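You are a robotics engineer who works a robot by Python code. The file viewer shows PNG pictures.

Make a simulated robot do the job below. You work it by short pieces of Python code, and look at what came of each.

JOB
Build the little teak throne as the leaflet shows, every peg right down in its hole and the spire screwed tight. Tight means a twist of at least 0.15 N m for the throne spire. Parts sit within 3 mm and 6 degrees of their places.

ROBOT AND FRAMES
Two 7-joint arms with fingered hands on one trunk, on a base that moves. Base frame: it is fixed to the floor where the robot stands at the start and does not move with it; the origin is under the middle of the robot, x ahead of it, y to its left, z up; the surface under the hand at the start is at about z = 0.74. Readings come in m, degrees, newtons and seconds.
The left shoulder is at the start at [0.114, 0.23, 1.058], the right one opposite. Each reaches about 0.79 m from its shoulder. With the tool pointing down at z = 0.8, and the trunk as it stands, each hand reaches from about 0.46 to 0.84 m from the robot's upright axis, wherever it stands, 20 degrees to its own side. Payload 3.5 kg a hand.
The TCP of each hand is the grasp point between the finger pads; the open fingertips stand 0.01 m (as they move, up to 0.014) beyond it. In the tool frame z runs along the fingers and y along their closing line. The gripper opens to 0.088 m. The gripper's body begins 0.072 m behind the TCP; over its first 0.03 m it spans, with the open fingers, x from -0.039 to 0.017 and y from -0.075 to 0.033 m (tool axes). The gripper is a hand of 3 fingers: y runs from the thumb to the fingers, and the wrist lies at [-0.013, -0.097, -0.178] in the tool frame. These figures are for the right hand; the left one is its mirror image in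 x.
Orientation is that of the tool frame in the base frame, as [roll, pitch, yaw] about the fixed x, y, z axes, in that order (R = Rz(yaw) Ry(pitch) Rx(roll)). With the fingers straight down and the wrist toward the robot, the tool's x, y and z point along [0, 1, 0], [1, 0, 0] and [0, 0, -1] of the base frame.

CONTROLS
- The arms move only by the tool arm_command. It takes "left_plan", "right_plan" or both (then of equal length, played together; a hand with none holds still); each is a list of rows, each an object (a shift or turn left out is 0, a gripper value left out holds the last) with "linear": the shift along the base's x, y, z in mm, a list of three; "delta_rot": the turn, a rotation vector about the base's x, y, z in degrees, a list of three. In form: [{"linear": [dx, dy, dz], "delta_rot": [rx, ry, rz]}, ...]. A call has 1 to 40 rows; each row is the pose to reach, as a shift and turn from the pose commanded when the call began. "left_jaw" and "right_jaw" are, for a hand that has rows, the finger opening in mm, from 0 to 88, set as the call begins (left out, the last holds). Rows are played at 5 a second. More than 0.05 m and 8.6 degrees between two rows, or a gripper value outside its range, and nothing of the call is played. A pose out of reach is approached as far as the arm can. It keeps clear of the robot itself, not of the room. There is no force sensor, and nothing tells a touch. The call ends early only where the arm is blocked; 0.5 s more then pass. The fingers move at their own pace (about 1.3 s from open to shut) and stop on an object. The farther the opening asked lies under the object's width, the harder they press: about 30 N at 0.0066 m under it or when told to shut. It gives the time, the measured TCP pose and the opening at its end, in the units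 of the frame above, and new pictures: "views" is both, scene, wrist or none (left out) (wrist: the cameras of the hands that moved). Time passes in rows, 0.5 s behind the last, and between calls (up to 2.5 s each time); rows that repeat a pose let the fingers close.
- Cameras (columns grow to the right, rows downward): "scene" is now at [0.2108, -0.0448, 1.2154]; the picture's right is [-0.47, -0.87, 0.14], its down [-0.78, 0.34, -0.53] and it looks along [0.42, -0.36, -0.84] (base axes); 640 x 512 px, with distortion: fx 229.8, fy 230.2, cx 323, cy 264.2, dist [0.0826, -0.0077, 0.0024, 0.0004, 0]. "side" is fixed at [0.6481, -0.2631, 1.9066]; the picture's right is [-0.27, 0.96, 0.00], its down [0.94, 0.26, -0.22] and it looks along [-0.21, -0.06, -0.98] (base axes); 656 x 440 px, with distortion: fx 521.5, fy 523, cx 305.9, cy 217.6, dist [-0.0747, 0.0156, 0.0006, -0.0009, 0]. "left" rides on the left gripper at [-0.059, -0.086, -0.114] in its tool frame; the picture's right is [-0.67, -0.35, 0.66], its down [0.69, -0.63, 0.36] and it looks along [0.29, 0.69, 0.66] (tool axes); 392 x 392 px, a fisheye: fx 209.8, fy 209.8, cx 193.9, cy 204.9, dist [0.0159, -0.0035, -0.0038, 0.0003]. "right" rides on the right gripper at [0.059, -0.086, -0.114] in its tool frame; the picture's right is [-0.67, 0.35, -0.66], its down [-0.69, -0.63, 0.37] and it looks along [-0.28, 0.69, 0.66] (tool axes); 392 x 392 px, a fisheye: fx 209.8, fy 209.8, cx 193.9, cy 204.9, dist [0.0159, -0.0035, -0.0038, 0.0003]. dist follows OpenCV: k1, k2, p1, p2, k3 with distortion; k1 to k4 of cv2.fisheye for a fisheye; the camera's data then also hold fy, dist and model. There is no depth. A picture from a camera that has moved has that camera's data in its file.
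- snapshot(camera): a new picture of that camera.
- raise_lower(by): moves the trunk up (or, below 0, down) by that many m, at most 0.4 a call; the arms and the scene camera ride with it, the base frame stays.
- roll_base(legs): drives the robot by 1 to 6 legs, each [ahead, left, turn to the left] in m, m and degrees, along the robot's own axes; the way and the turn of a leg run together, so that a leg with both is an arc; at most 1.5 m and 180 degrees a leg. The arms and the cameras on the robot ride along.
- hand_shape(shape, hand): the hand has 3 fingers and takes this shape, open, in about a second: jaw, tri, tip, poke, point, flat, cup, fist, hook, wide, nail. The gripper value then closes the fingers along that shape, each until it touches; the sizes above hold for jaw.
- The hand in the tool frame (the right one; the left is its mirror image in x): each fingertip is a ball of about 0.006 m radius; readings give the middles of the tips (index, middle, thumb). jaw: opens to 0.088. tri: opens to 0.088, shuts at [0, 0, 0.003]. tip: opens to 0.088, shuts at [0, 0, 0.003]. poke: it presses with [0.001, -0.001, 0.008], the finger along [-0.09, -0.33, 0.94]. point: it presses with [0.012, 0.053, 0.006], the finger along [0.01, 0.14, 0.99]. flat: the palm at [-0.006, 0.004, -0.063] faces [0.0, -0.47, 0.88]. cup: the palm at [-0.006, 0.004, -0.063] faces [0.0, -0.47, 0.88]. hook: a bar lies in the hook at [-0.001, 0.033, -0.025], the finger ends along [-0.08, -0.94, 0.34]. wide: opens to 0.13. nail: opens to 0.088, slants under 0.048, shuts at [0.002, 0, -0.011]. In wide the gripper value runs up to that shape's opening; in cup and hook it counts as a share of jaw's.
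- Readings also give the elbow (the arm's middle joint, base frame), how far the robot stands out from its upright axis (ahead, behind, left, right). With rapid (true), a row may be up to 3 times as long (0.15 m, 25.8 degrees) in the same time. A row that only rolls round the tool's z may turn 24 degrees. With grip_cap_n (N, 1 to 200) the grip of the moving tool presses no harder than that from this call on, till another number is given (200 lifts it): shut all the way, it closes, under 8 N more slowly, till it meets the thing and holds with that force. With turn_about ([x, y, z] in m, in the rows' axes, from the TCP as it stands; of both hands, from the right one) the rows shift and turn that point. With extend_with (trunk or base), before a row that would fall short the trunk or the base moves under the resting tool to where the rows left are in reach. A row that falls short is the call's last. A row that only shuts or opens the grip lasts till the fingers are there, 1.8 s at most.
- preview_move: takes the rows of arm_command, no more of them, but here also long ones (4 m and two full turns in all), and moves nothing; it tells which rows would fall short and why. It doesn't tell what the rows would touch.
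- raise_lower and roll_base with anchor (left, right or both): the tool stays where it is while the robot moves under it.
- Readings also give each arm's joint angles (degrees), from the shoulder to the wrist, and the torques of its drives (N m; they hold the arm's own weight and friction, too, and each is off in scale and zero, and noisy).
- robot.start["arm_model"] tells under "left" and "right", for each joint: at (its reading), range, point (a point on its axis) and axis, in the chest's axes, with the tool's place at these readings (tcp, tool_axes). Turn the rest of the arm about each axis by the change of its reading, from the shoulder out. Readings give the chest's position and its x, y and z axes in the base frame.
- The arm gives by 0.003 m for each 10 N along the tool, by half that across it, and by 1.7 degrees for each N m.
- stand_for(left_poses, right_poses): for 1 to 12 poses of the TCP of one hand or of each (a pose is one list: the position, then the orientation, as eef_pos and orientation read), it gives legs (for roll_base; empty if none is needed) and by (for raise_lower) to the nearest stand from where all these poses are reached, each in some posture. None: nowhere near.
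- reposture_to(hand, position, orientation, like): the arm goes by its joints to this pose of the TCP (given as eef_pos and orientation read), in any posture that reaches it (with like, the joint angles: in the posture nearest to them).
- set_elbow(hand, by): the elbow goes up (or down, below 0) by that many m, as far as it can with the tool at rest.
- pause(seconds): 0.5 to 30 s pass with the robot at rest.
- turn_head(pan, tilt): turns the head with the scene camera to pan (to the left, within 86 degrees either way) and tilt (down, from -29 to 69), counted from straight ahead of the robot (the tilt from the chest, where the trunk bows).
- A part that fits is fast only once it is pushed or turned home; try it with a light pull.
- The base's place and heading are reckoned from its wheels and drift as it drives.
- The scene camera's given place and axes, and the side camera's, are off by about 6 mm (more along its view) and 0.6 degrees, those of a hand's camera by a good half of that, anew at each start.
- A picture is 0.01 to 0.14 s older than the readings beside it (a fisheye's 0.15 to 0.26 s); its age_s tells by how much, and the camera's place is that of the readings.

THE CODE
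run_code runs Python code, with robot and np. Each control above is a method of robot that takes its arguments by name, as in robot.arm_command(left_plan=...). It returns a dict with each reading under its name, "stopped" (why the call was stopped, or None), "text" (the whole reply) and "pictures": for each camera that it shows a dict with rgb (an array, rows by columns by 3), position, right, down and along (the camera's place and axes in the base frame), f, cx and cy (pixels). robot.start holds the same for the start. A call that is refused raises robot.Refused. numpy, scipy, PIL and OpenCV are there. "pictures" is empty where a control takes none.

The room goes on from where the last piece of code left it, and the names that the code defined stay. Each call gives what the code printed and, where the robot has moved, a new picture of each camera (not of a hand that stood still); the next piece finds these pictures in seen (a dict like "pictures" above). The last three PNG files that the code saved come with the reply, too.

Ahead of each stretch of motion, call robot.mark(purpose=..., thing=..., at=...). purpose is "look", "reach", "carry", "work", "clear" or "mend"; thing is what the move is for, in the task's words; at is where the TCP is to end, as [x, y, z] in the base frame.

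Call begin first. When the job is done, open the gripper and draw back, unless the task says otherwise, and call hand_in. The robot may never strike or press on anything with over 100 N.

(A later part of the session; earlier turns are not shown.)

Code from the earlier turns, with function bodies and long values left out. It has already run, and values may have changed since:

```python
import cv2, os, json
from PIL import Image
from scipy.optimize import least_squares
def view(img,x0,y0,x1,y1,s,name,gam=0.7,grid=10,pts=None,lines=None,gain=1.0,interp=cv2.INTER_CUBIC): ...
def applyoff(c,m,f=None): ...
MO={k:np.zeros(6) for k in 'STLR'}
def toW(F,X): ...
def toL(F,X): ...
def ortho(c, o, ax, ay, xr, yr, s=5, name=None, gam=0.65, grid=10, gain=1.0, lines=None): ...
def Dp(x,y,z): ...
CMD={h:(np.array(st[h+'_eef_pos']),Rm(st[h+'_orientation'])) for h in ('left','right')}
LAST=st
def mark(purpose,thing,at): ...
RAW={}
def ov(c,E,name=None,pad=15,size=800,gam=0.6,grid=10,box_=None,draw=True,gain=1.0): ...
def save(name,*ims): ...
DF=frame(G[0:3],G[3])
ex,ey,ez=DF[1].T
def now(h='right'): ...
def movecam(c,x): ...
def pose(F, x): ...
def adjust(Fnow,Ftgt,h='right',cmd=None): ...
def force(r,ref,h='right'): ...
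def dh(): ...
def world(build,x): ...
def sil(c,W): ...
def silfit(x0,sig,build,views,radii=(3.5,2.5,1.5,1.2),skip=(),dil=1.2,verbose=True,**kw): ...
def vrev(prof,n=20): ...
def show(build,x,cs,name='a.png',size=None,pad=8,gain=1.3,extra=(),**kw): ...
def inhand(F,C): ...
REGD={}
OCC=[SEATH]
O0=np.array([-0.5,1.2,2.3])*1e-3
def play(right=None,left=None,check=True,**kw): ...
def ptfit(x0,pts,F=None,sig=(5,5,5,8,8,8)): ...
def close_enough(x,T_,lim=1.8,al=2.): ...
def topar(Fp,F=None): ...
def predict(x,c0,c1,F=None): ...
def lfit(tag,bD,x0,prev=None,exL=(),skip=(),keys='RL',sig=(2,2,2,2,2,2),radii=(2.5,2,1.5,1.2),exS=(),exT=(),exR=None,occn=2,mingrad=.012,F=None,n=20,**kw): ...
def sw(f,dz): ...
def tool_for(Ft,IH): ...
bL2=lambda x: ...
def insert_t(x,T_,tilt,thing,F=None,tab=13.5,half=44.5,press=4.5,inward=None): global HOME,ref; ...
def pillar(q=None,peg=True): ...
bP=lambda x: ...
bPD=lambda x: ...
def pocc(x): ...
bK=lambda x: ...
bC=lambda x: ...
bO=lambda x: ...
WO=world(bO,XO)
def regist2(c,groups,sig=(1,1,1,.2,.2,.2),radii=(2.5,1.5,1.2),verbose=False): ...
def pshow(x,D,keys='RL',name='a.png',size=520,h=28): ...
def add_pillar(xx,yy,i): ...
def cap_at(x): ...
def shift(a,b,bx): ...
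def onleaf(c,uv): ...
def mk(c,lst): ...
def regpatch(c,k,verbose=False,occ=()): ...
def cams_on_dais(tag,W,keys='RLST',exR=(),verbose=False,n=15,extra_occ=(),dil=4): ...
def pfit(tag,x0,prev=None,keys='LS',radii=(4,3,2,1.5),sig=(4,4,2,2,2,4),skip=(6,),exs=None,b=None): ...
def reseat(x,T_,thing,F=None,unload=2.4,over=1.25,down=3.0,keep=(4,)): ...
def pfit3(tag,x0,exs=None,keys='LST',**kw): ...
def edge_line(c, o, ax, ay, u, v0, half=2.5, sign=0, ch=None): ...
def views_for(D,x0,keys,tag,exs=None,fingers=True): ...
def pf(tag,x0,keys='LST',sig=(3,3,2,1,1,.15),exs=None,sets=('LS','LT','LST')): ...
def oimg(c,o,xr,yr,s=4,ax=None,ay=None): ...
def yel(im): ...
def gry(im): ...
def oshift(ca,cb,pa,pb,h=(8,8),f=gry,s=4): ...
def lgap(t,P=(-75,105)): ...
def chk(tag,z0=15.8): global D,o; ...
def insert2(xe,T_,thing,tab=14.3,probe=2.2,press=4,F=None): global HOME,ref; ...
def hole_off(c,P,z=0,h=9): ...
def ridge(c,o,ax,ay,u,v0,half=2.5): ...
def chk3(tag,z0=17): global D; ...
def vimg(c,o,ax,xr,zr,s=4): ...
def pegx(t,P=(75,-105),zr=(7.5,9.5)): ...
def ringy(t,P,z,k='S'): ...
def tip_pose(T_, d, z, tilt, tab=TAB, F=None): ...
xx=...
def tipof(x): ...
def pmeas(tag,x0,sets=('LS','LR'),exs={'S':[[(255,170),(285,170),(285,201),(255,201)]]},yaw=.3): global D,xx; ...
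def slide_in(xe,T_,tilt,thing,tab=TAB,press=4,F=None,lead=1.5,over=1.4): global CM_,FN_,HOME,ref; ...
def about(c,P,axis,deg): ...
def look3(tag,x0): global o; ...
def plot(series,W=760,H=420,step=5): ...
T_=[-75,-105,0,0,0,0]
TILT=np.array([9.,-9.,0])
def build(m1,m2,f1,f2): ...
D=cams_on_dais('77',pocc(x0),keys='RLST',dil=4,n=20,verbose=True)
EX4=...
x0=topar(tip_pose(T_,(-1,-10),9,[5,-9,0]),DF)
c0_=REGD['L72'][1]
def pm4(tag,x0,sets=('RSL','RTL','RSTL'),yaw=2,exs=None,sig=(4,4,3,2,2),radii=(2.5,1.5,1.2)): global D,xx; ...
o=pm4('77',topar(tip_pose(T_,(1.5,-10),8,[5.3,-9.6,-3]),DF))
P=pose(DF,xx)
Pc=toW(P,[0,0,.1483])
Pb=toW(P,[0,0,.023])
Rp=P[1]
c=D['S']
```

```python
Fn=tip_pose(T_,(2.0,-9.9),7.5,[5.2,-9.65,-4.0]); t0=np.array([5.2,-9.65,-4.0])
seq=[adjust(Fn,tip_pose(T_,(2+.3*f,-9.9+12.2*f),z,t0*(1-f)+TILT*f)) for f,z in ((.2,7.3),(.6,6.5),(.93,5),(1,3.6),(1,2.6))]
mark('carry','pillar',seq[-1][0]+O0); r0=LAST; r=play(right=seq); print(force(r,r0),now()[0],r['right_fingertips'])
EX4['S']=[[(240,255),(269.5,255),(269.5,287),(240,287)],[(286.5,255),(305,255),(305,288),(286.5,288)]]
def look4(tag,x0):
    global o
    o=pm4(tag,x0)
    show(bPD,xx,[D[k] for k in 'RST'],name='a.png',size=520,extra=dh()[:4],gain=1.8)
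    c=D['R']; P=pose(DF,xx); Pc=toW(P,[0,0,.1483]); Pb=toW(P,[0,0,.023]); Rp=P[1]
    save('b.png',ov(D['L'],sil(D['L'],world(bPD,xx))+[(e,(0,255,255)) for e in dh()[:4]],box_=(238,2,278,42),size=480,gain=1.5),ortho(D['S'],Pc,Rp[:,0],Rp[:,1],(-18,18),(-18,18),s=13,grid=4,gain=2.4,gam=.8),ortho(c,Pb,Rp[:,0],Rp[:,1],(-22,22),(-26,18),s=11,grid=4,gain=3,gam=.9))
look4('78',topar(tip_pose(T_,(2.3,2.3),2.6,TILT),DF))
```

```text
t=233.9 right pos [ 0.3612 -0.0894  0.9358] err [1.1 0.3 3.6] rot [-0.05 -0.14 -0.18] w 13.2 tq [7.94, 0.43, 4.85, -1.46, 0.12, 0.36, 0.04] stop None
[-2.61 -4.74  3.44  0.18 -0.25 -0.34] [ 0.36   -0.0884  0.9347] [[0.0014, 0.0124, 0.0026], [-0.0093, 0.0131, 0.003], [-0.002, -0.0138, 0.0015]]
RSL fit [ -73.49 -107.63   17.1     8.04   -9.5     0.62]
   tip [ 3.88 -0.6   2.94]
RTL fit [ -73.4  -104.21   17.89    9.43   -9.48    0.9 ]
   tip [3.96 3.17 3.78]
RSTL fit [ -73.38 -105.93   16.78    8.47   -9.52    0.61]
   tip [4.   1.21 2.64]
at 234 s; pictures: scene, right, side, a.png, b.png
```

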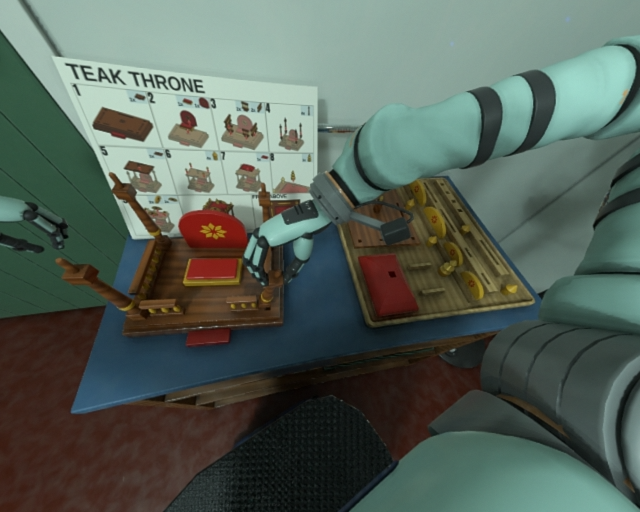

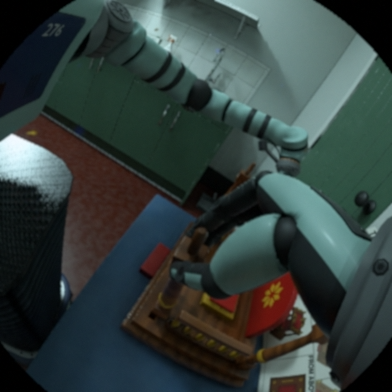

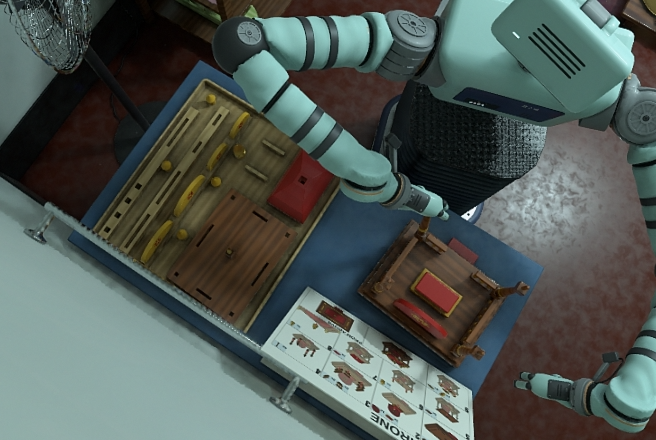

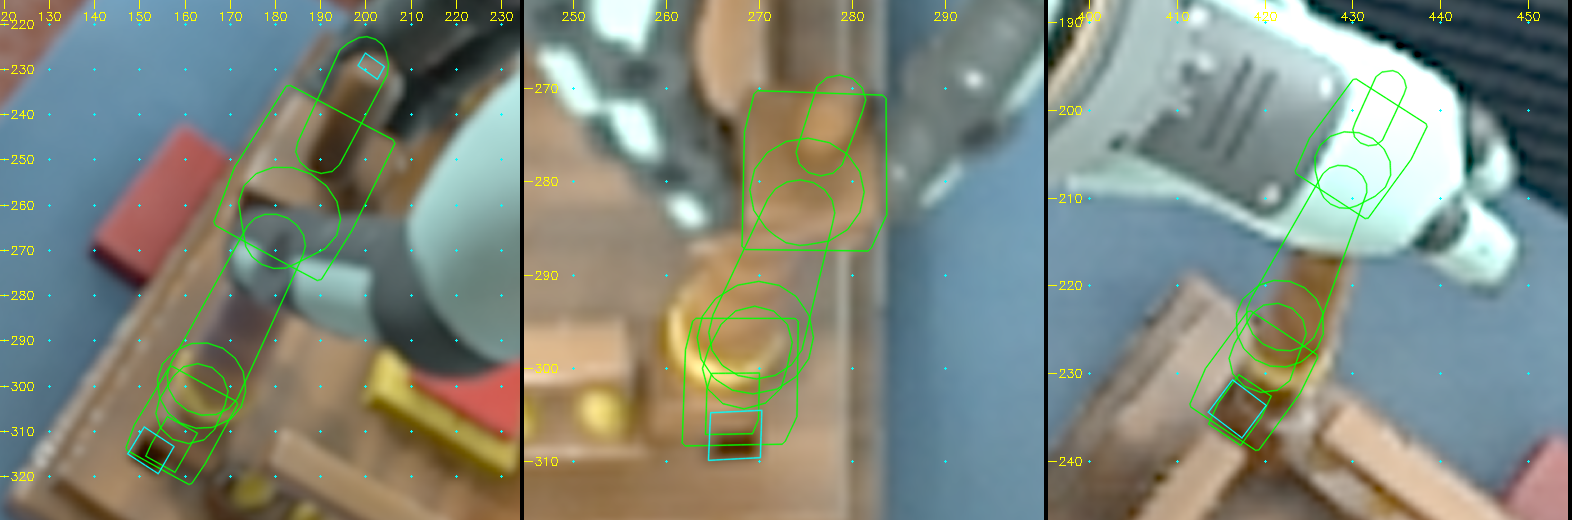

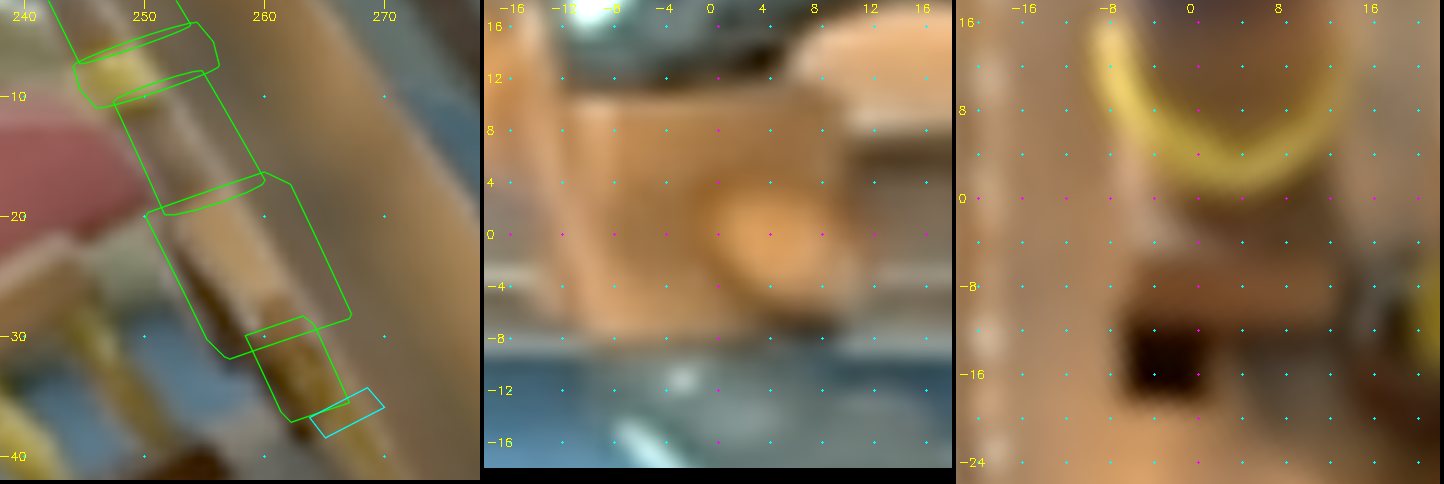

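```python
look4('78',topar(tip_pose(T_,(5,9.5),2.6,[12,-10,3]),DF))
print(LAST['text'])
save('c.png',view(RAW['R77'].img,150,205,230,305,7,None,gain=1.8),view(RAW['R78'].img,150,205,230,305,7,None,gain=1.8))
```

```text
RSL fit [-70.76 -99.43  16.66  10.68 -10.09   2.41]
   tip [6.71 8.3  2.63]
RTL fit [-70.88 -99.51  16.3   10.5   -9.94   1.73]
   tip [6.57 8.15 2.26]
RSTL fit [-70.6  -99.39  16.38  10.61 -10.1    2.01]
   tip [6.88 8.31 2.35]
time: 233.9
left_eef_pos: [0.6303, 0.2018, 0.828]
left_orientation: [179.8, -0.1, 7.4]
left_gripper_width: 0.0102
left_shape: jaw
left_fingertips: [[-0.0052, 0.0102, 0.0045], [0.0089, 0.0112, 0.0033], [0.0005, -0.0119, 0.0015]]
left_joint angles: [74.0, 51.5, -37.8, 69.5, 128.2, -96.1, -27.5]
left_joint torques: [14.63, 5.66, 5.08, 2.29, 0.34, 0.25, 0.01]
left_elbow: [0.3607, 0.3983, 0.9643]
right_eef_pos: [0.3612, -0.0894, 0.9358]
right_orientation: [166.9, -17.5, 166.3]
right_gripper_width: 0.0132
right_shape: jaw
right_fingertips: [[0.0014, 0.0124, 0.0026], [-0.0093, 0.0131, 0.003], [-0.002, -0.0138, 0.0015]]
right_joint angles: [129.0, 88.9, -110.0, 138.1, 151.5, -30.7, -22.0]
right_joint torques: [7.94, 0.43, 4.85, -1.46, 0.12, 0.36, 0.04]
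right_elbow: [0.2523, -0.4746, 1.1682]
right joints allow a turn about the tool's z of: [20.0, -50.0]
trunk travel left (down, up): [-0.124, 0.331]
robot x, y, heading: [0.0011, 0.001, -0.2]
stands out: [0.687, 0.237, 0.473, 0.547]
chest position: [0.0598, -0.0012, 1.0391]
chest axes: [[0.9584, 0.0, -0.2854], [0.0, 1.0, 0.0001], [0.2854, -0.0001, 0.9584]]
head pan, tilt: [-29.4, 43.1]
at 234 s; pictures: a.png, b.png, c.png
```

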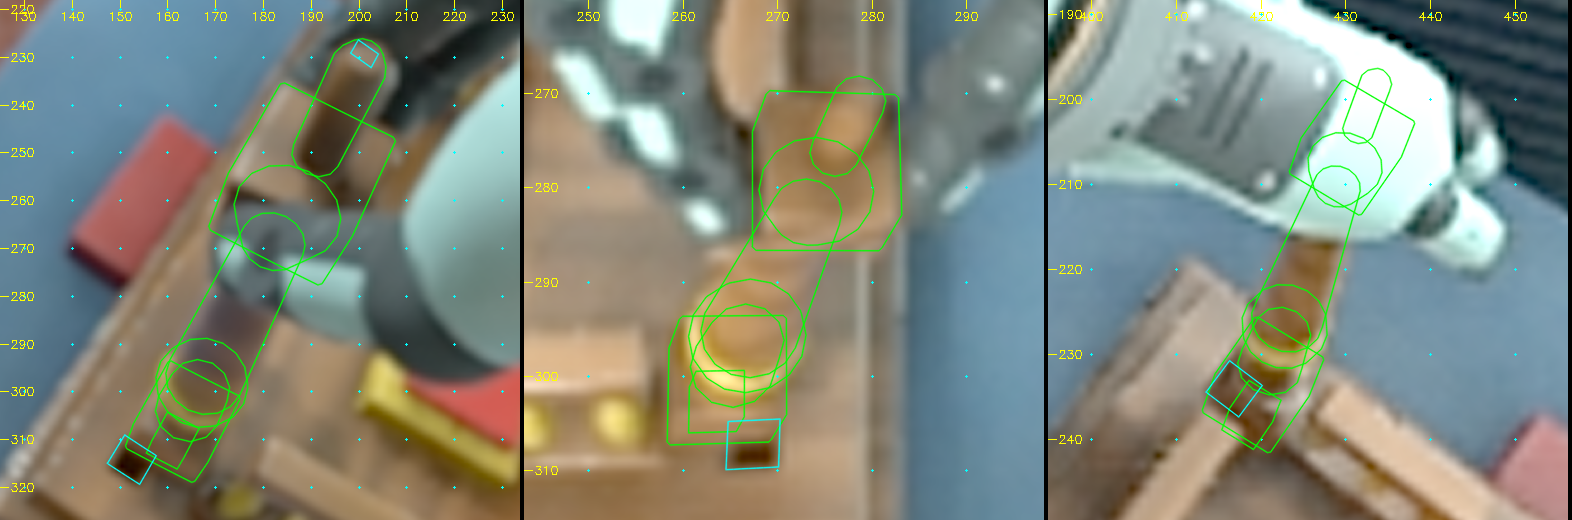

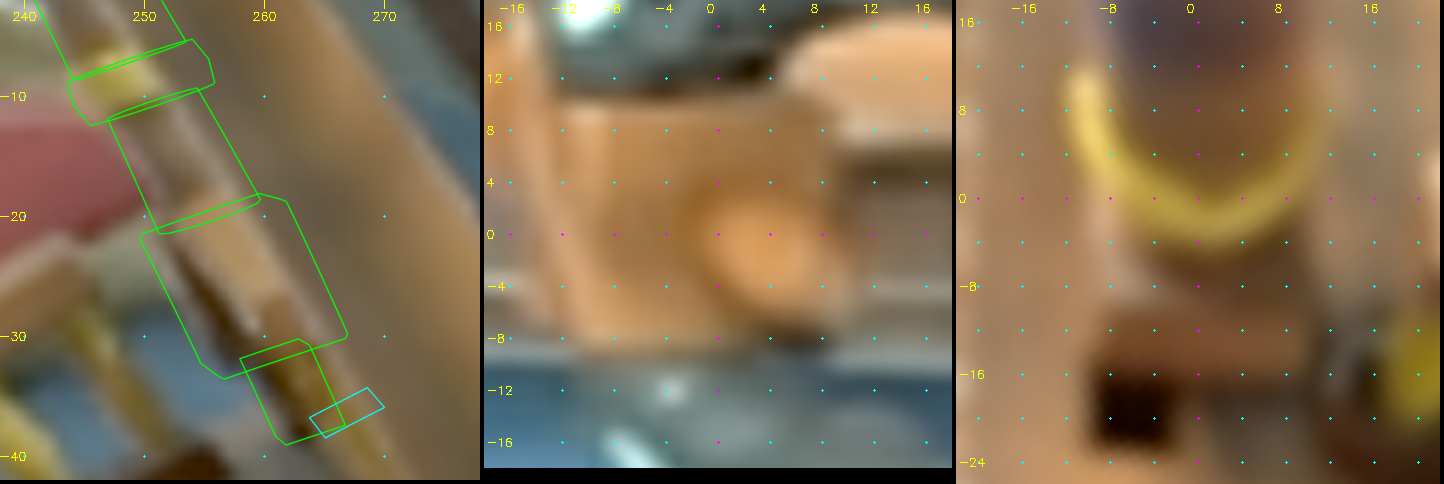

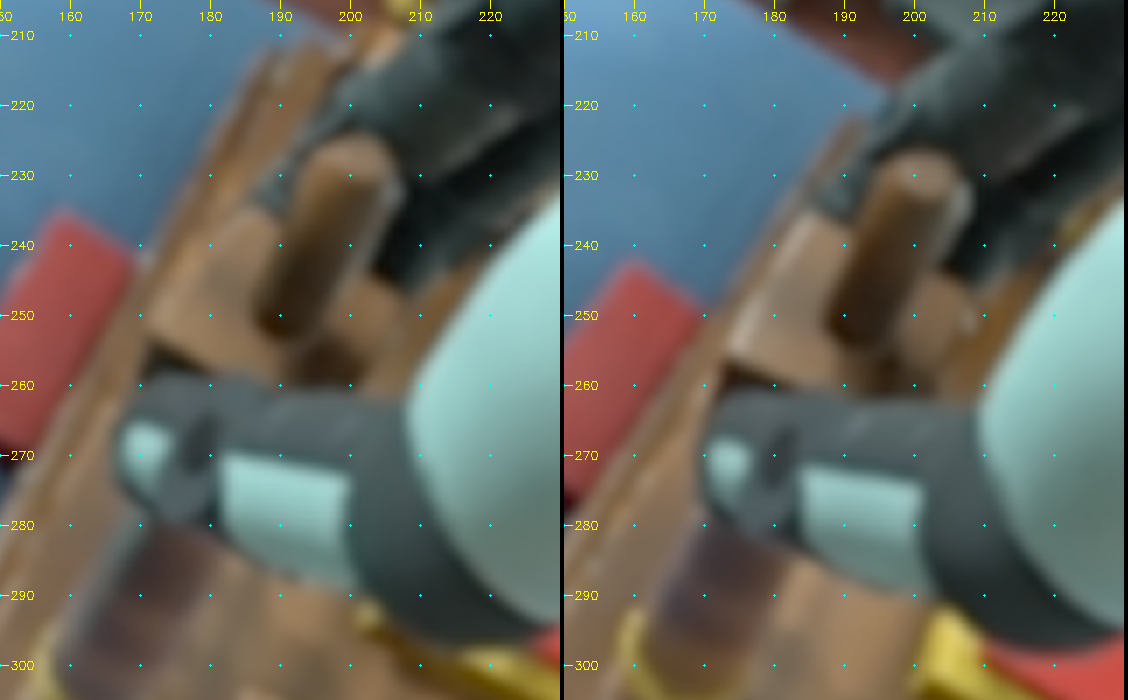

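```python
t0=np.array([10.6,-10.05,2.0]); TILT=np.array([10.,-10.,0]); Fn=tip_pose(T_,(6.4,8.5),2.4,t0)
seq=[adjust(Fn,tip_pose(T_,(6.4-4.2*f,8.5-6.3*f),z,t0*(1-f)+TILT*f)) for f,z in ((.3,2.8),(.7,2.7),(1,2.2))]
mark('carry','pillar',seq[-1][0]+O0); r0=LAST; r=play(right=seq); print(force(r,r0),now()[0],r['right_fingertips'])
look4('79',topar(tip_pose(T_,(2.2,2.2),2.2,TILT),DF))
```

```text
t=234.8 right pos [ 0.3538 -0.0886  0.935 ] err [-0.4  3.1  2.7] rot [ 0.01  0.06 -0.03] w 13.2 tq [7.72, 0.17, 4.74, -1.14, 0.15, 0.4, -0.01] stop None
[-0.32  1.06 -1.2   0.15 -0.03  0.04] [ 0.3535 -0.0881  0.9346] [[0.0014, 0.0124, 0.0026], [-0.0093, 0.0131, 0.003], [-0.002, -0.0138, 0.0015]]
RSL fit [ -75.17 -107.05   17.16    9.21  -10.3     0.18]
   tip [2.41 0.26 3.08]
RTL fit [ -74.99 -106.37   17.45    9.21  -10.38    0.54]
   tip [2.6  0.95 3.37]
RSTL fit [ -75.09 -106.16   17.04    9.45  -10.3     0.15]
   tip [2.49 1.21 2.97]
at 235 s; pictures: scene, right, side, a.png, b.png
```

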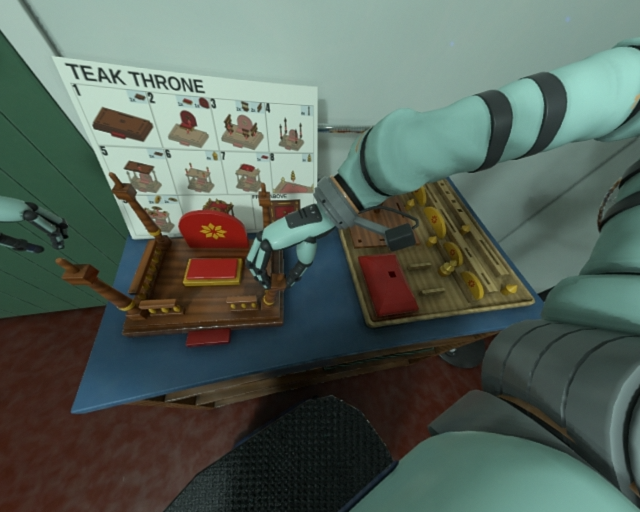

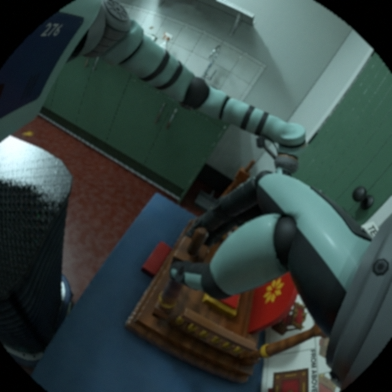

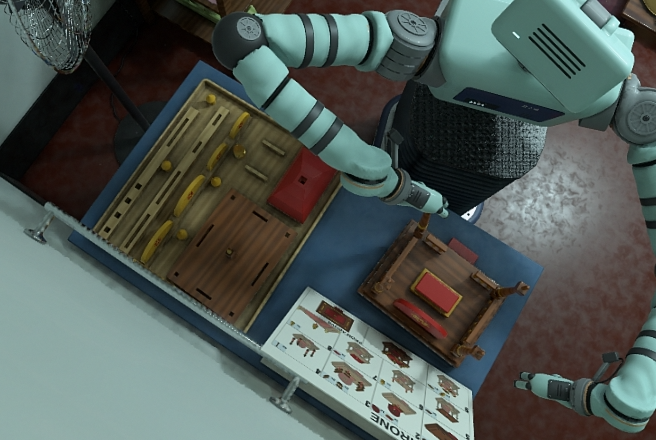

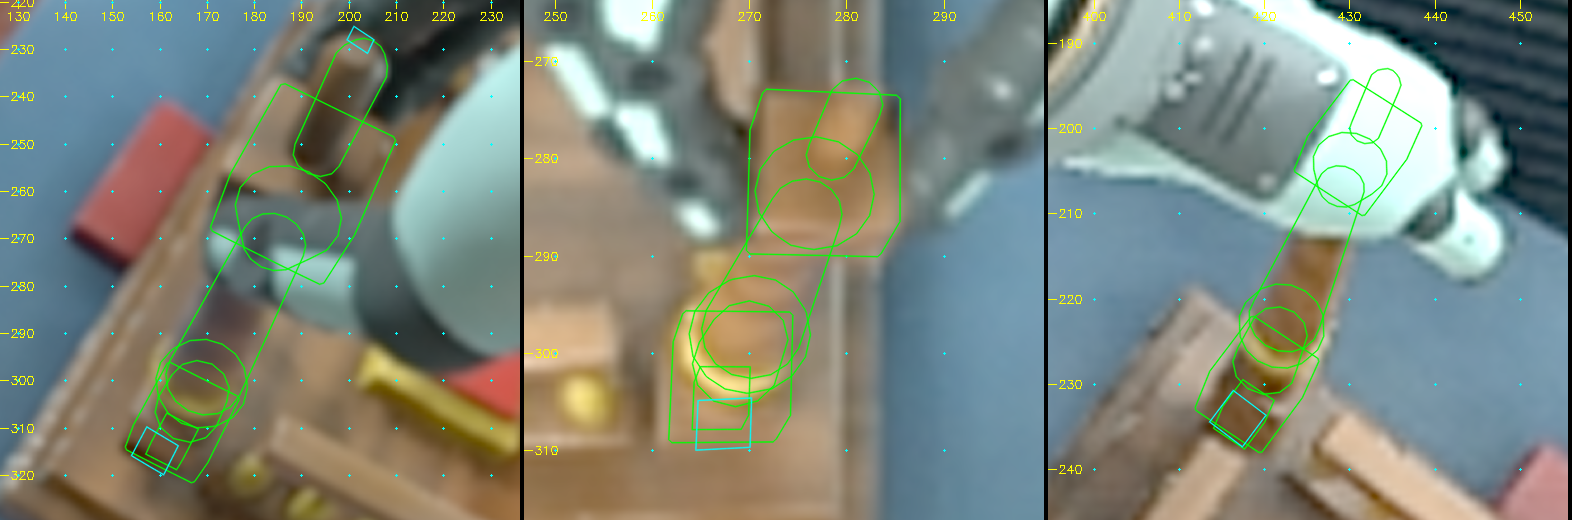

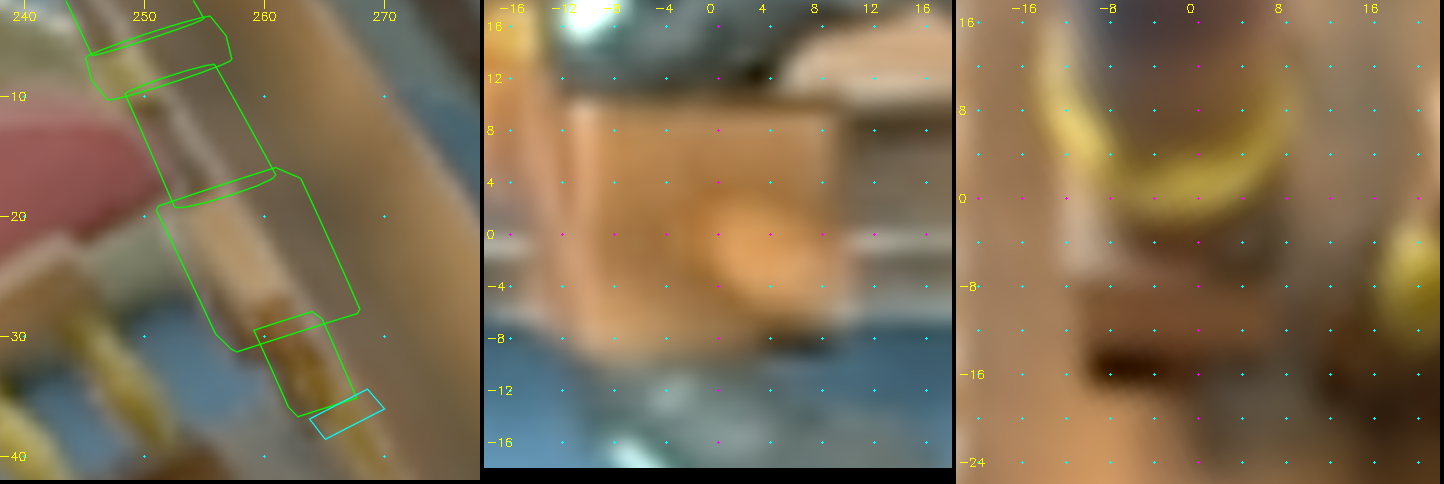

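```python
def chroma(im):
    im=np.asarray(im,np.float32); s=im.sum(2)+12; return (im[...,1]-0.45*im[...,0]-0.75*im[...,2])/s
def rmask(c,polys_in,polys_out,box,ss=6):
    W=(box[2]-box[0])*ss; H=(box[3]-box[1])*ss; m=np.zeros((H,W),np.uint8)
    for P,v in [(p,255) for p in polys_in]+[(p,0) for p in polys_out]:
        q=cv2.convexHull(((c.proj(P)-[box[0]-.5,box[1]-.5])*ss-.5).astype(np.float32)); cv2.fillConvexPoly(m,(q*16).round().astype(np.int32),v,cv2.LINE_AA,4)
    m=cv2.GaussianBlur(m.astype(np.float32)/255,(0,0),ss*.75); return cv2.resize(m,(W//ss,H//ss),interpolation=cv2.INTER_AREA)
RING=vrev([(9.7,42.2),(10.5,45.8),(9.7,49.5)],24)/1000; SHAFT=vrev([(8.7,49.5),(5.35,120.6)],24)/1000
def ringfit(c,x,mask=()):
    P=pose(DF,x); ctr=toW(P,[0,0,.046]); m0=c.proj(ctr)[0]; rad=int(np.ptp(c.proj(toW(P,RING)),axis=0).max()/2+4)
    box=[int(m0[0])-rad,int(m0[1])-rad,int(m0[0])+rad+1,int(m0[1])+rad+1]; Y=chroma(c.img)[box[1]:box[3],box[0]:box[2]]
    v=ctr-c.p; v/=np.linalg.norm(v); e1=ex-v*(ex@v)/v[2]*0; best=None
    def sc(d):
        sh=(ex*d[0]+ey*d[1])/1000; M=rmask(c,[toW(P,RING)+sh],[toW(P,SHAFT)+sh]+list(mask),box); return -np.corrcoef(M.ravel(),Y.ravel())[0,1]
    from scipy.optimize import minimize
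    g=[(sc((a,b)),a,b) for a in np.arange(-4,4.1,1) for b in np.arange(-4,4.1,1)]; s=minimize(sc,min(g)[1:],method='Nelder-Mead',options=dict(xatol=.03,fatol=1e-5,initial_simplex=np.array(min(g)[1:])+np.array([[0,0],[.6,0],[0,.6]])))
    return s.x.round(2),round(-s.fun,2),(toL(DF,ctr)*1000).round(2)
for t,x_ in (('78',topar(tip_pose(T_,(6.7,8.3),2.4,[10.6,-10.05,2]),DF)),('79',xx)):
    for k in 'RST': print(t,k,ringfit(REGD[k+t][1],x_))
ims=[]
for t in ('78','79'):
    c=REGD['R'+t][1]; ims.append(ortho(c,Dp(-75,-105,0),ex,ey,(-30,40),(-35,35),s=8,grid=5,gain=2.5,lines=[[(-5.25,-5.25),(5.25,-5.25),(5.25,5.25),(-5.25,5.25),(-5.25,-5.25)],[(-20.2,35),(-20.2,-22.3),(40,-22.3)]]))
c=D['S']; ims.append(ortho(c,Dp(-75,-105,0),ex,ey,(-25,25),(-35,35),s=8,grid=5,gain=2.5,lines=[[(-5.25,-5.25),(5.25,-5.25),(5.25,5.25),(-5.25,5.25),(-5.25,-5.25)],[(-20.2,35),(-20.2,-22.3),(40,-22.3)]]))
save('a.png',*ims)
```

```text
78 R (array([0.78, 0.41]), np.float64(0.72), array([ -78.6 , -107.95,   60.94]))
78 S (array([-0.86,  1.19]), np.float64(0.7), array([ -78.6 , -107.95,   60.94]))
78 T (array([-0.04, -1.1 ]), np.float64(0.58), array([ -78.6 , -107.95,   60.94]))
79 R (array([-2.25,  2.37]), np.float64(0.74), array([ -83.27, -113.68,   61.68]))
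79 S (array([-1.36,  1.94]), np.float64(0.65), array([ -83.27, -113.68,   61.68]))
79 T (array([-0.42,  0.77]), np.float64(0.61), array([ -83.27, -113.68,   61.68]))
at 235 s; pictures: a.png
```

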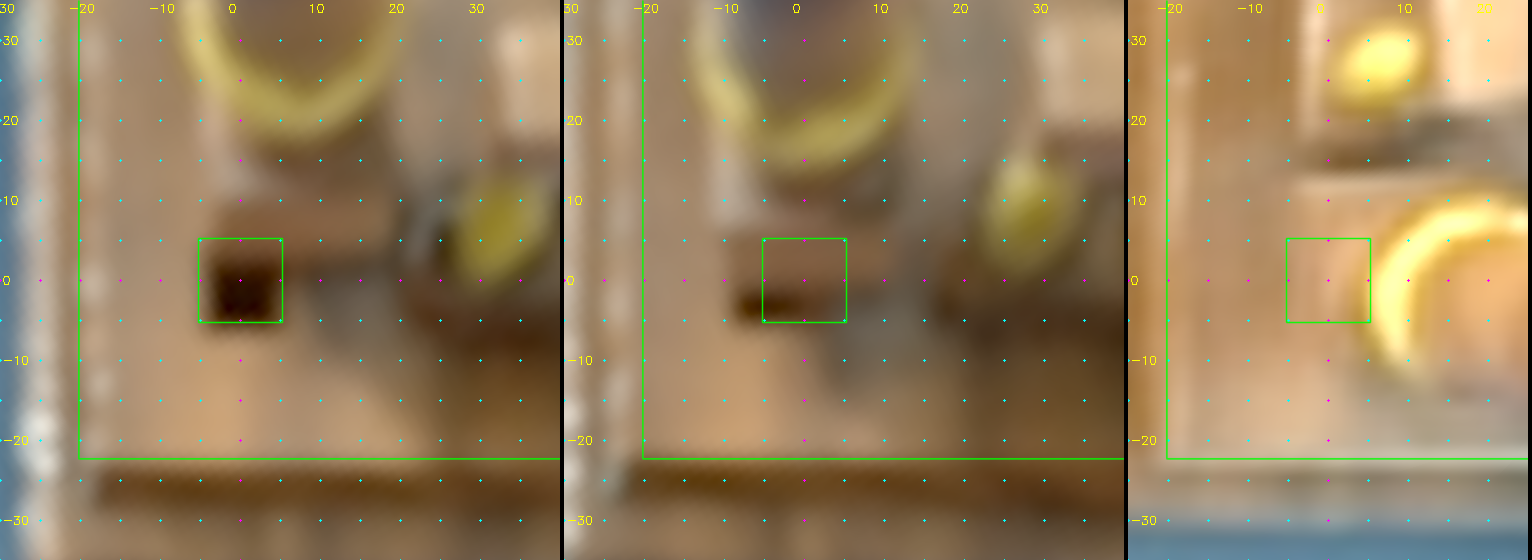

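```python
def rereg(ca,cb0,pts,h=8,verbose=True,minc=.85):
    cb=cb0
    for it in range(2):
        X=[];U=[]
        for p in pts:
            f=yel if len(p)>3 else gry; P=Dp(*p[:3]); s,cc=oshift(ca,cb,P,P,(h,h),f)
            if cc>minc: X.append(P); U.append(cb.proj(P+(ex*s[0]+ey*s[1])/1000)[0])
        X=np.array(X);U=np.array(U); base=cb0
        s_=least_squares(lambda x:np.r_[(movecam(base,x).proj(X)-U).ravel()/.2,x/np.array([1.2,1.2,1.2,.25,.25,.25])],np.zeros(6),loss='cauchy',f_scale=1.5)
        cb=movecam(base,s_.x)
    if verbose: print('rereg',len(X),s_.x.round(2),np.round(np.median(np.abs(s_.fun[:-6]))*.2,2))
    return cb
PT4=[(-36,-109,22,1),(-18,-109,22,1),(0,-109,22,1),(18,-109,22,1),(36,-109,22,1),(-94,-127,0),(-100,-133,-17),(-23,-50,12,1),(-132,-35,-20),(-132,35,-20),(-52,-105,46),(50,-105,46),(75,-105,46,1),(94,-127,0)]
R78=REGD['R78'][1].copy(); R78.img=REGD['R78'][1].img; R78.p=R78.p-(ex*0.3-ey*0.7)/1000
def pm5(tag,x0,new=True):
    global D,xx
    if new: D=cams_on_dais(tag,pocc(x0),keys='RLST',dil=4,n=25)
    else: D={k:REGD[k+tag][1] for k in 'RLST'}
    nomc=applyoff(RAW['R'+tag],MO['R']); nomc.img=RAW['R'+tag].img
    D['R']=rereg(R78,nomc,PT4); xx=np.array(x0,float)
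    for it in range(2):
        xx=silfit(xx,[4,4,3,2,2,1],bPD,[(D[k],list(EX4[k])) for k in 'RSTL'],radii=(2,1.5,1.2),mingrad=.012,skip=(6,),verbose=False)
    print('sil',xx.round(2),'tip',tipof(xx)-np.r_[T_[:2],0])
    for k in 'RST': print(k,ringfit(D[k],xx))
    show(bPD,xx,[D[k] for k in 'RST'],name='a.png',size=520,extra=dh()[:4],gain=1.8)
    c=D['R']
    save('b.png',ov(D['L'],sil(D['L'],world(bPD,xx))+[(e,(0,255,255)) for e in dh()[:4]],box_=(238,2,278,42),size=560,gain=1.5),ortho(c,Dp(-75,-105,0),ex,ey,(-30,40),(-35,35),s=8,grid=5,gain=2.5,lines=[[(-5.25,-5.25),(5.25,-5.25),(5.25,5.25),(-5.25,5.25),(-5.25,-5.25)],[(-20.2,35),(-20.2,-22.3),(40,-22.3)]]))
pm5('79',topar(tip_pose(T_,(1.8,4),2,[10.3,-10.2,0]),DF),new=False)
```

```text
rereg 14 [ 3.98 -2.4  -0.44  0.25  0.01  0.34] 0.11
sil [ -74.02 -103.62   17.31   10.83  -10.67    1.12] tip [3.63 4.12 3.31]
R (array([1.23, 0.77]), np.float64(0.74), array([ -82.4, -112.3,   61.7]))
S (array([-2.34,  0.47]), np.float64(0.66), array([ -82.4, -112.3,   61.7]))
T (array([-1.3 , -0.85]), np.float64(0.62), array([ -82.4, -112.3,   61.7]))
at 235 s; pictures: a.png, b.png
```

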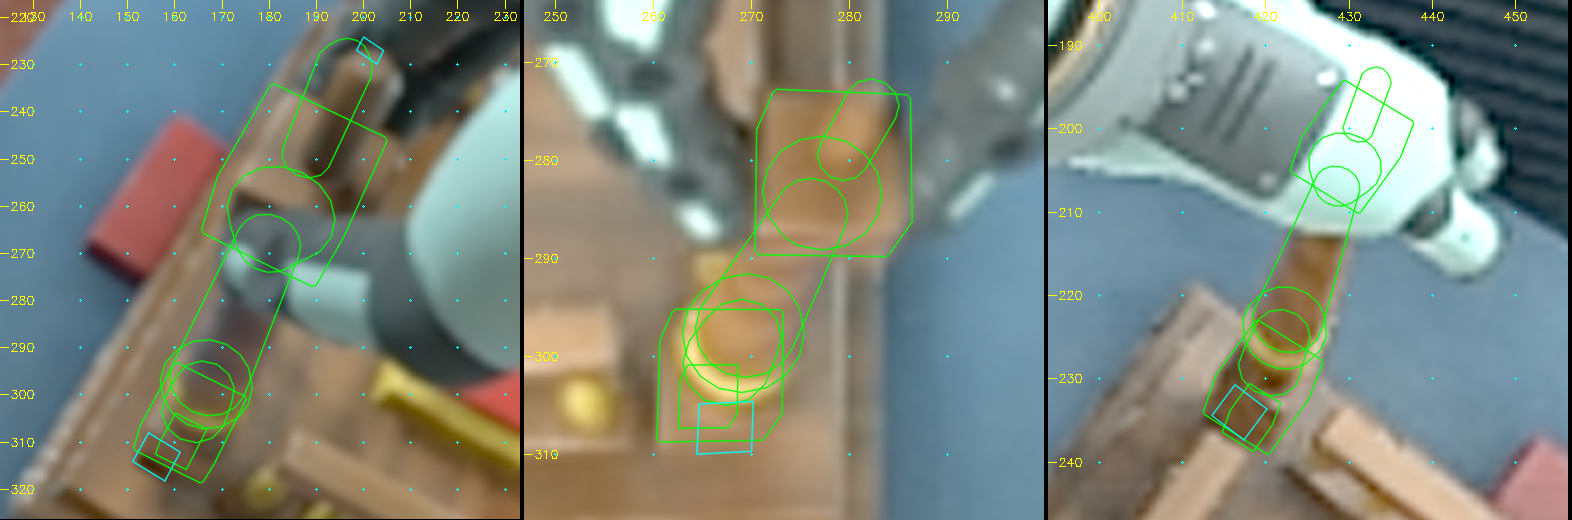

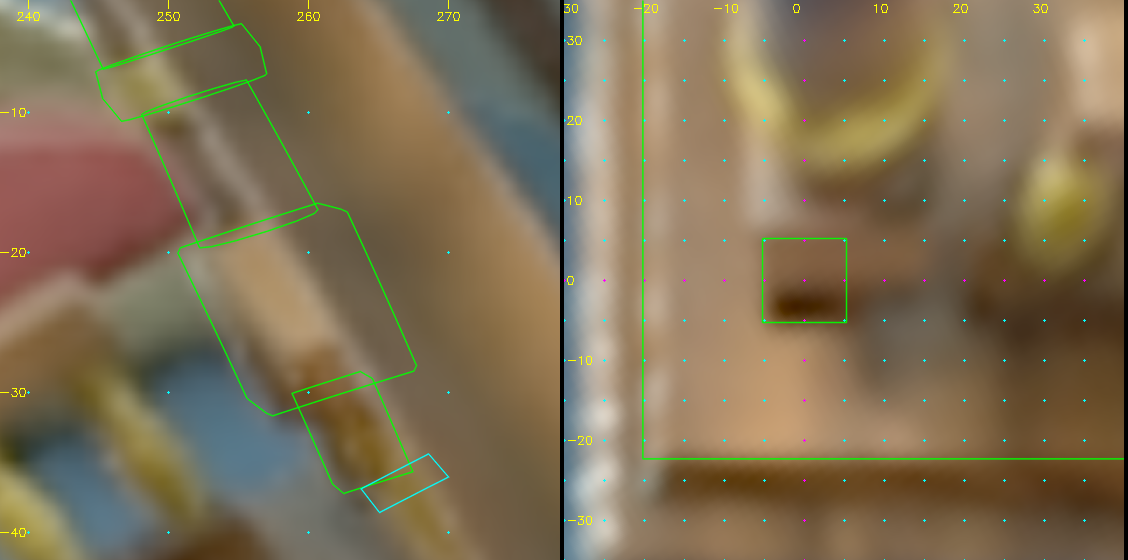

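```python
TILT=np.array([10.5,-10.5,0]); Fn=tip_pose(T_,(2.3,4.2),2.3,[10.7,-10.5,.6]); CM_=CMD['right']; ref=LAST
seq=[((2.2,3.2),1.2,1),((1.4,1.6),.65,1),((.2,.2),.25,1),((-1,-1),-.1,1),((-1.9,-1.9),-.6,1),((-1.9,-1.9),-1.8,1),((-1.5,-1.5),-3.4,.85)]
mark('carry','pillar',adjust(Fn,pose(DF,T_))[0]+O0)
r=play(right=[adjust(Fn,tip_pose(T_,d,z,TILT*f)) for d,z,f in seq]); Fz=force(r,ref); print(Fz,now()[0],r['right_fingertips'])
EX4['S']=[[(240,255),(269,255),(269,289),(240,289)],[(285.5,255),(305,255),(305,290),(285.5,290)]]
pm5('80',topar(tip_pose(T_,(0,0),-2,TILT*.9),DF))
```

```text
t=236.7 right pos [ 0.3532 -0.0903  0.9323] err [-0.8  2.3  4.1] rot [0.11 0.02 0.16] w 13.6 tq [5.66, -1.26, 2.94, -1.64, -0.54, -0.16, -0.21] stop None
[ 3.4   2.36 -8.89 -0.21  0.21  0.26] [ 0.3512 -0.0902  0.9322] [[0.0018, 0.0116, 0.0034], [-0.0088, 0.0136, 0.0026], [-0.0019, -0.0148, 0.0025]]
rereg 12 [ 1.95 -0.42  0.15  0.11 -0.04 -0.06] 0.09
sil [ -75.65 -105.31   16.73   10.97  -10.4     1.82] tip [1.91 2.47 2.73]
R (array([ 0.62, -0.72]), np.float64(0.7), array([ -83.77, -114.15,   61.14]))
S (array([-1.97,  1.05]), np.float64(0.64), array([ -83.77, -114.15,   61.14]))
T (array([ 0.03, -0.26]), np.float64(0.62), array([ -83.77, -114.15,   61.14]))
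at 237 s; pictures: scene, side, a.png, b.png
```

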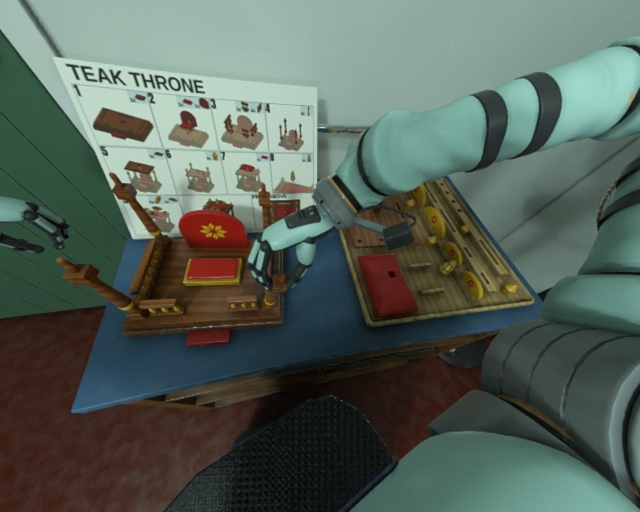

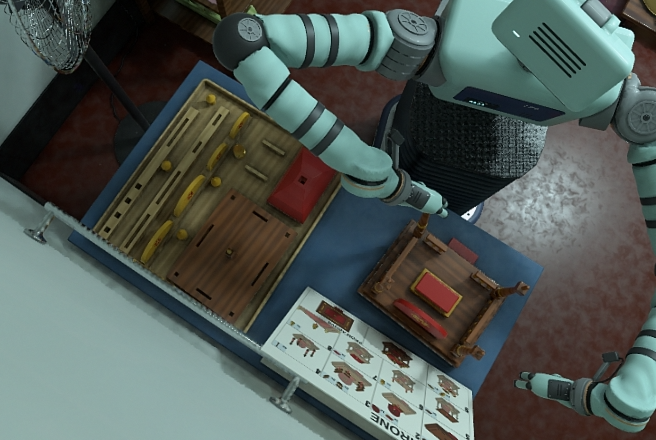

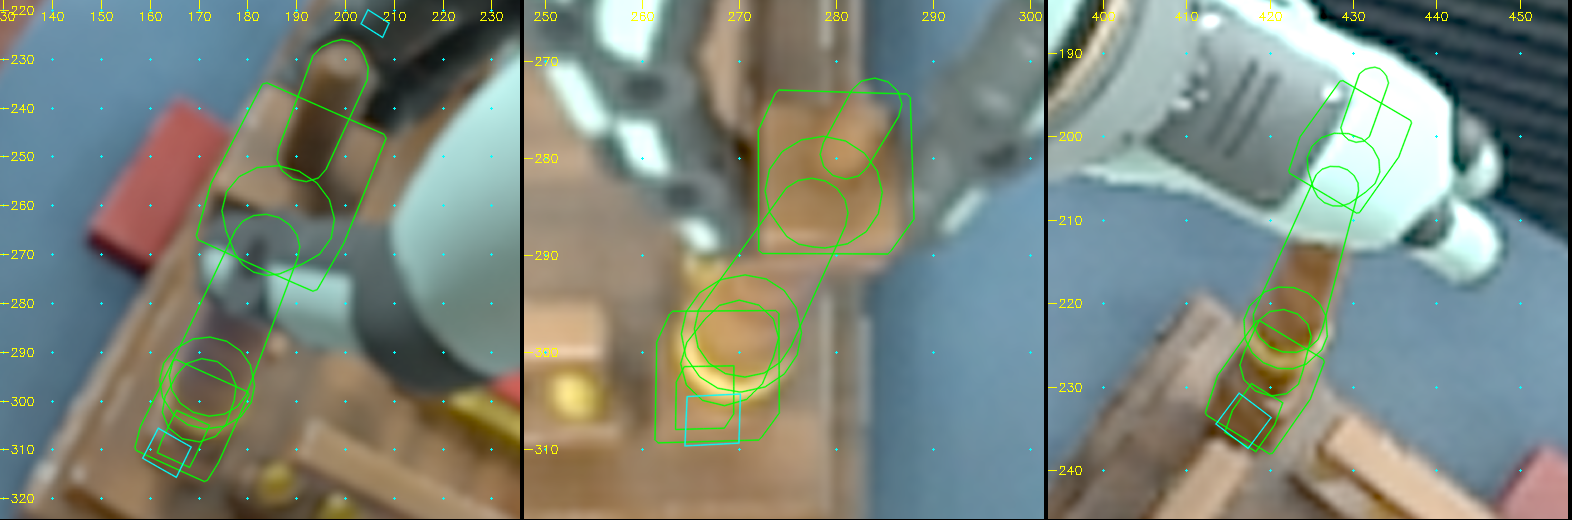

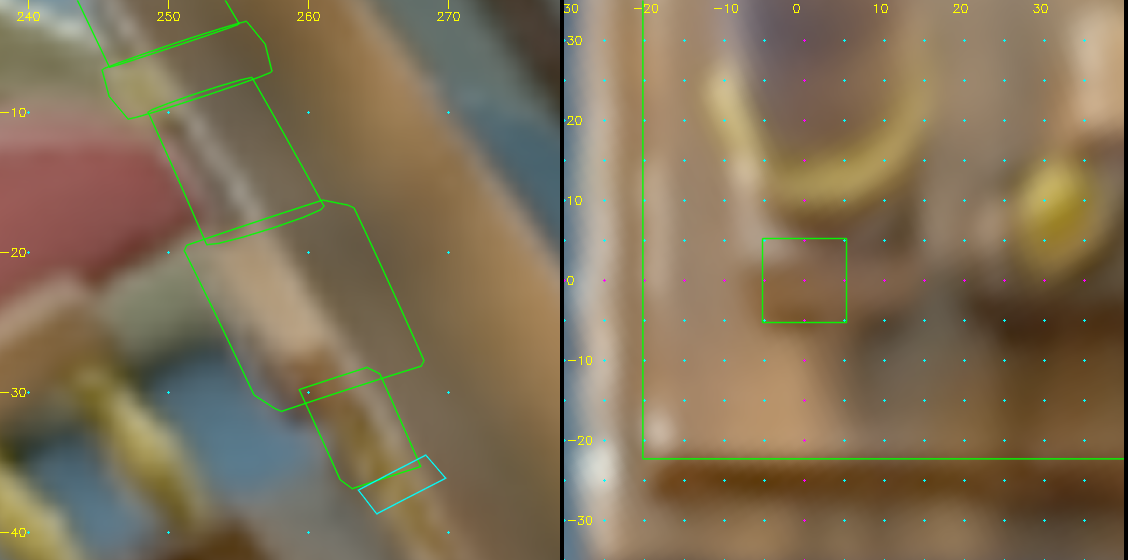

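```python
seq=[((-1.8,-2.2),0,.95),((-2.2,-3),2.2,1),((-2.5,-3.5),3.1,1)]
mark('mend','pillar',adjust(Fn,tip_pose(T_,(0,0),3,TILT),cmd=CM_)[0]+O0)
r=play(right=[adjust(Fn,tip_pose(T_,d,z,TILT*f),cmd=CM_) for d,z,f in seq]); print(force(r,ref),now()[0],r['right_fingertips'])
pm5('81',topar(tip_pose(T_,(0,0),0.5,TILT),DF))
ims=[];im2=[]
for t in ('79','80','81'):
    ims.append(ortho(REGD['L'+t][1],Dp(-75,-105,0),ex,[0,0,1],(-10,25),(-6,70),s=9,grid=5,gain=2))
    im2.append(ortho(REGD['S'+t][1],Dp(-75,-105,60),ex,ey,(-30,10),(-25,15),s=9,grid=5,gain=2))
Image.fromarray(np.hstack(ims+[np.vstack([im2[0][:342],im2[1][:342]]),np.vstack([im2[2][:342],im2[2][:342]*0])])).save('c.png')
```

```text
t=237.8 right pos [ 0.3459 -0.0947  0.9366] err [-1.   1.6  3.4] rot [ 0.24  0.02 -0.15] w 13.1 tq [6.99, -0.9, 4.53, -1.58, 0.07, 0.47, -0.03] stop None
[ 2.72  3.83 -3.16 -0.15  0.26  0.26] [ 0.3449 -0.0948  0.9355] [[0.0018, 0.0116, 0.0034], [-0.0099, 0.0127, 0.003], [-0.0016, -0.0144, 0.0016]]
rereg 13 [ 2.78 -0.5   0.2   0.26  0.11 -0.16] 0.12
sil [ -78.31 -108.09   19.19   12.08  -10.56    0.91] tip [-0.7  -0.05  5.25]
R (array([ 0.59, -0.78]), np.float64(0.7), array([ -86.6 , -117.72,   63.39]))
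S (array([-1.87,  0.82]), np.float64(0.53), array([ -86.6 , -117.72,   63.39]))
T (array([-1.81, -1.1 ]), np.float64(0.63), array([ -86.6 , -117.72,   63.39]))
at 238 s; pictures: scene, right, side, a.png, b.png, c.png
```

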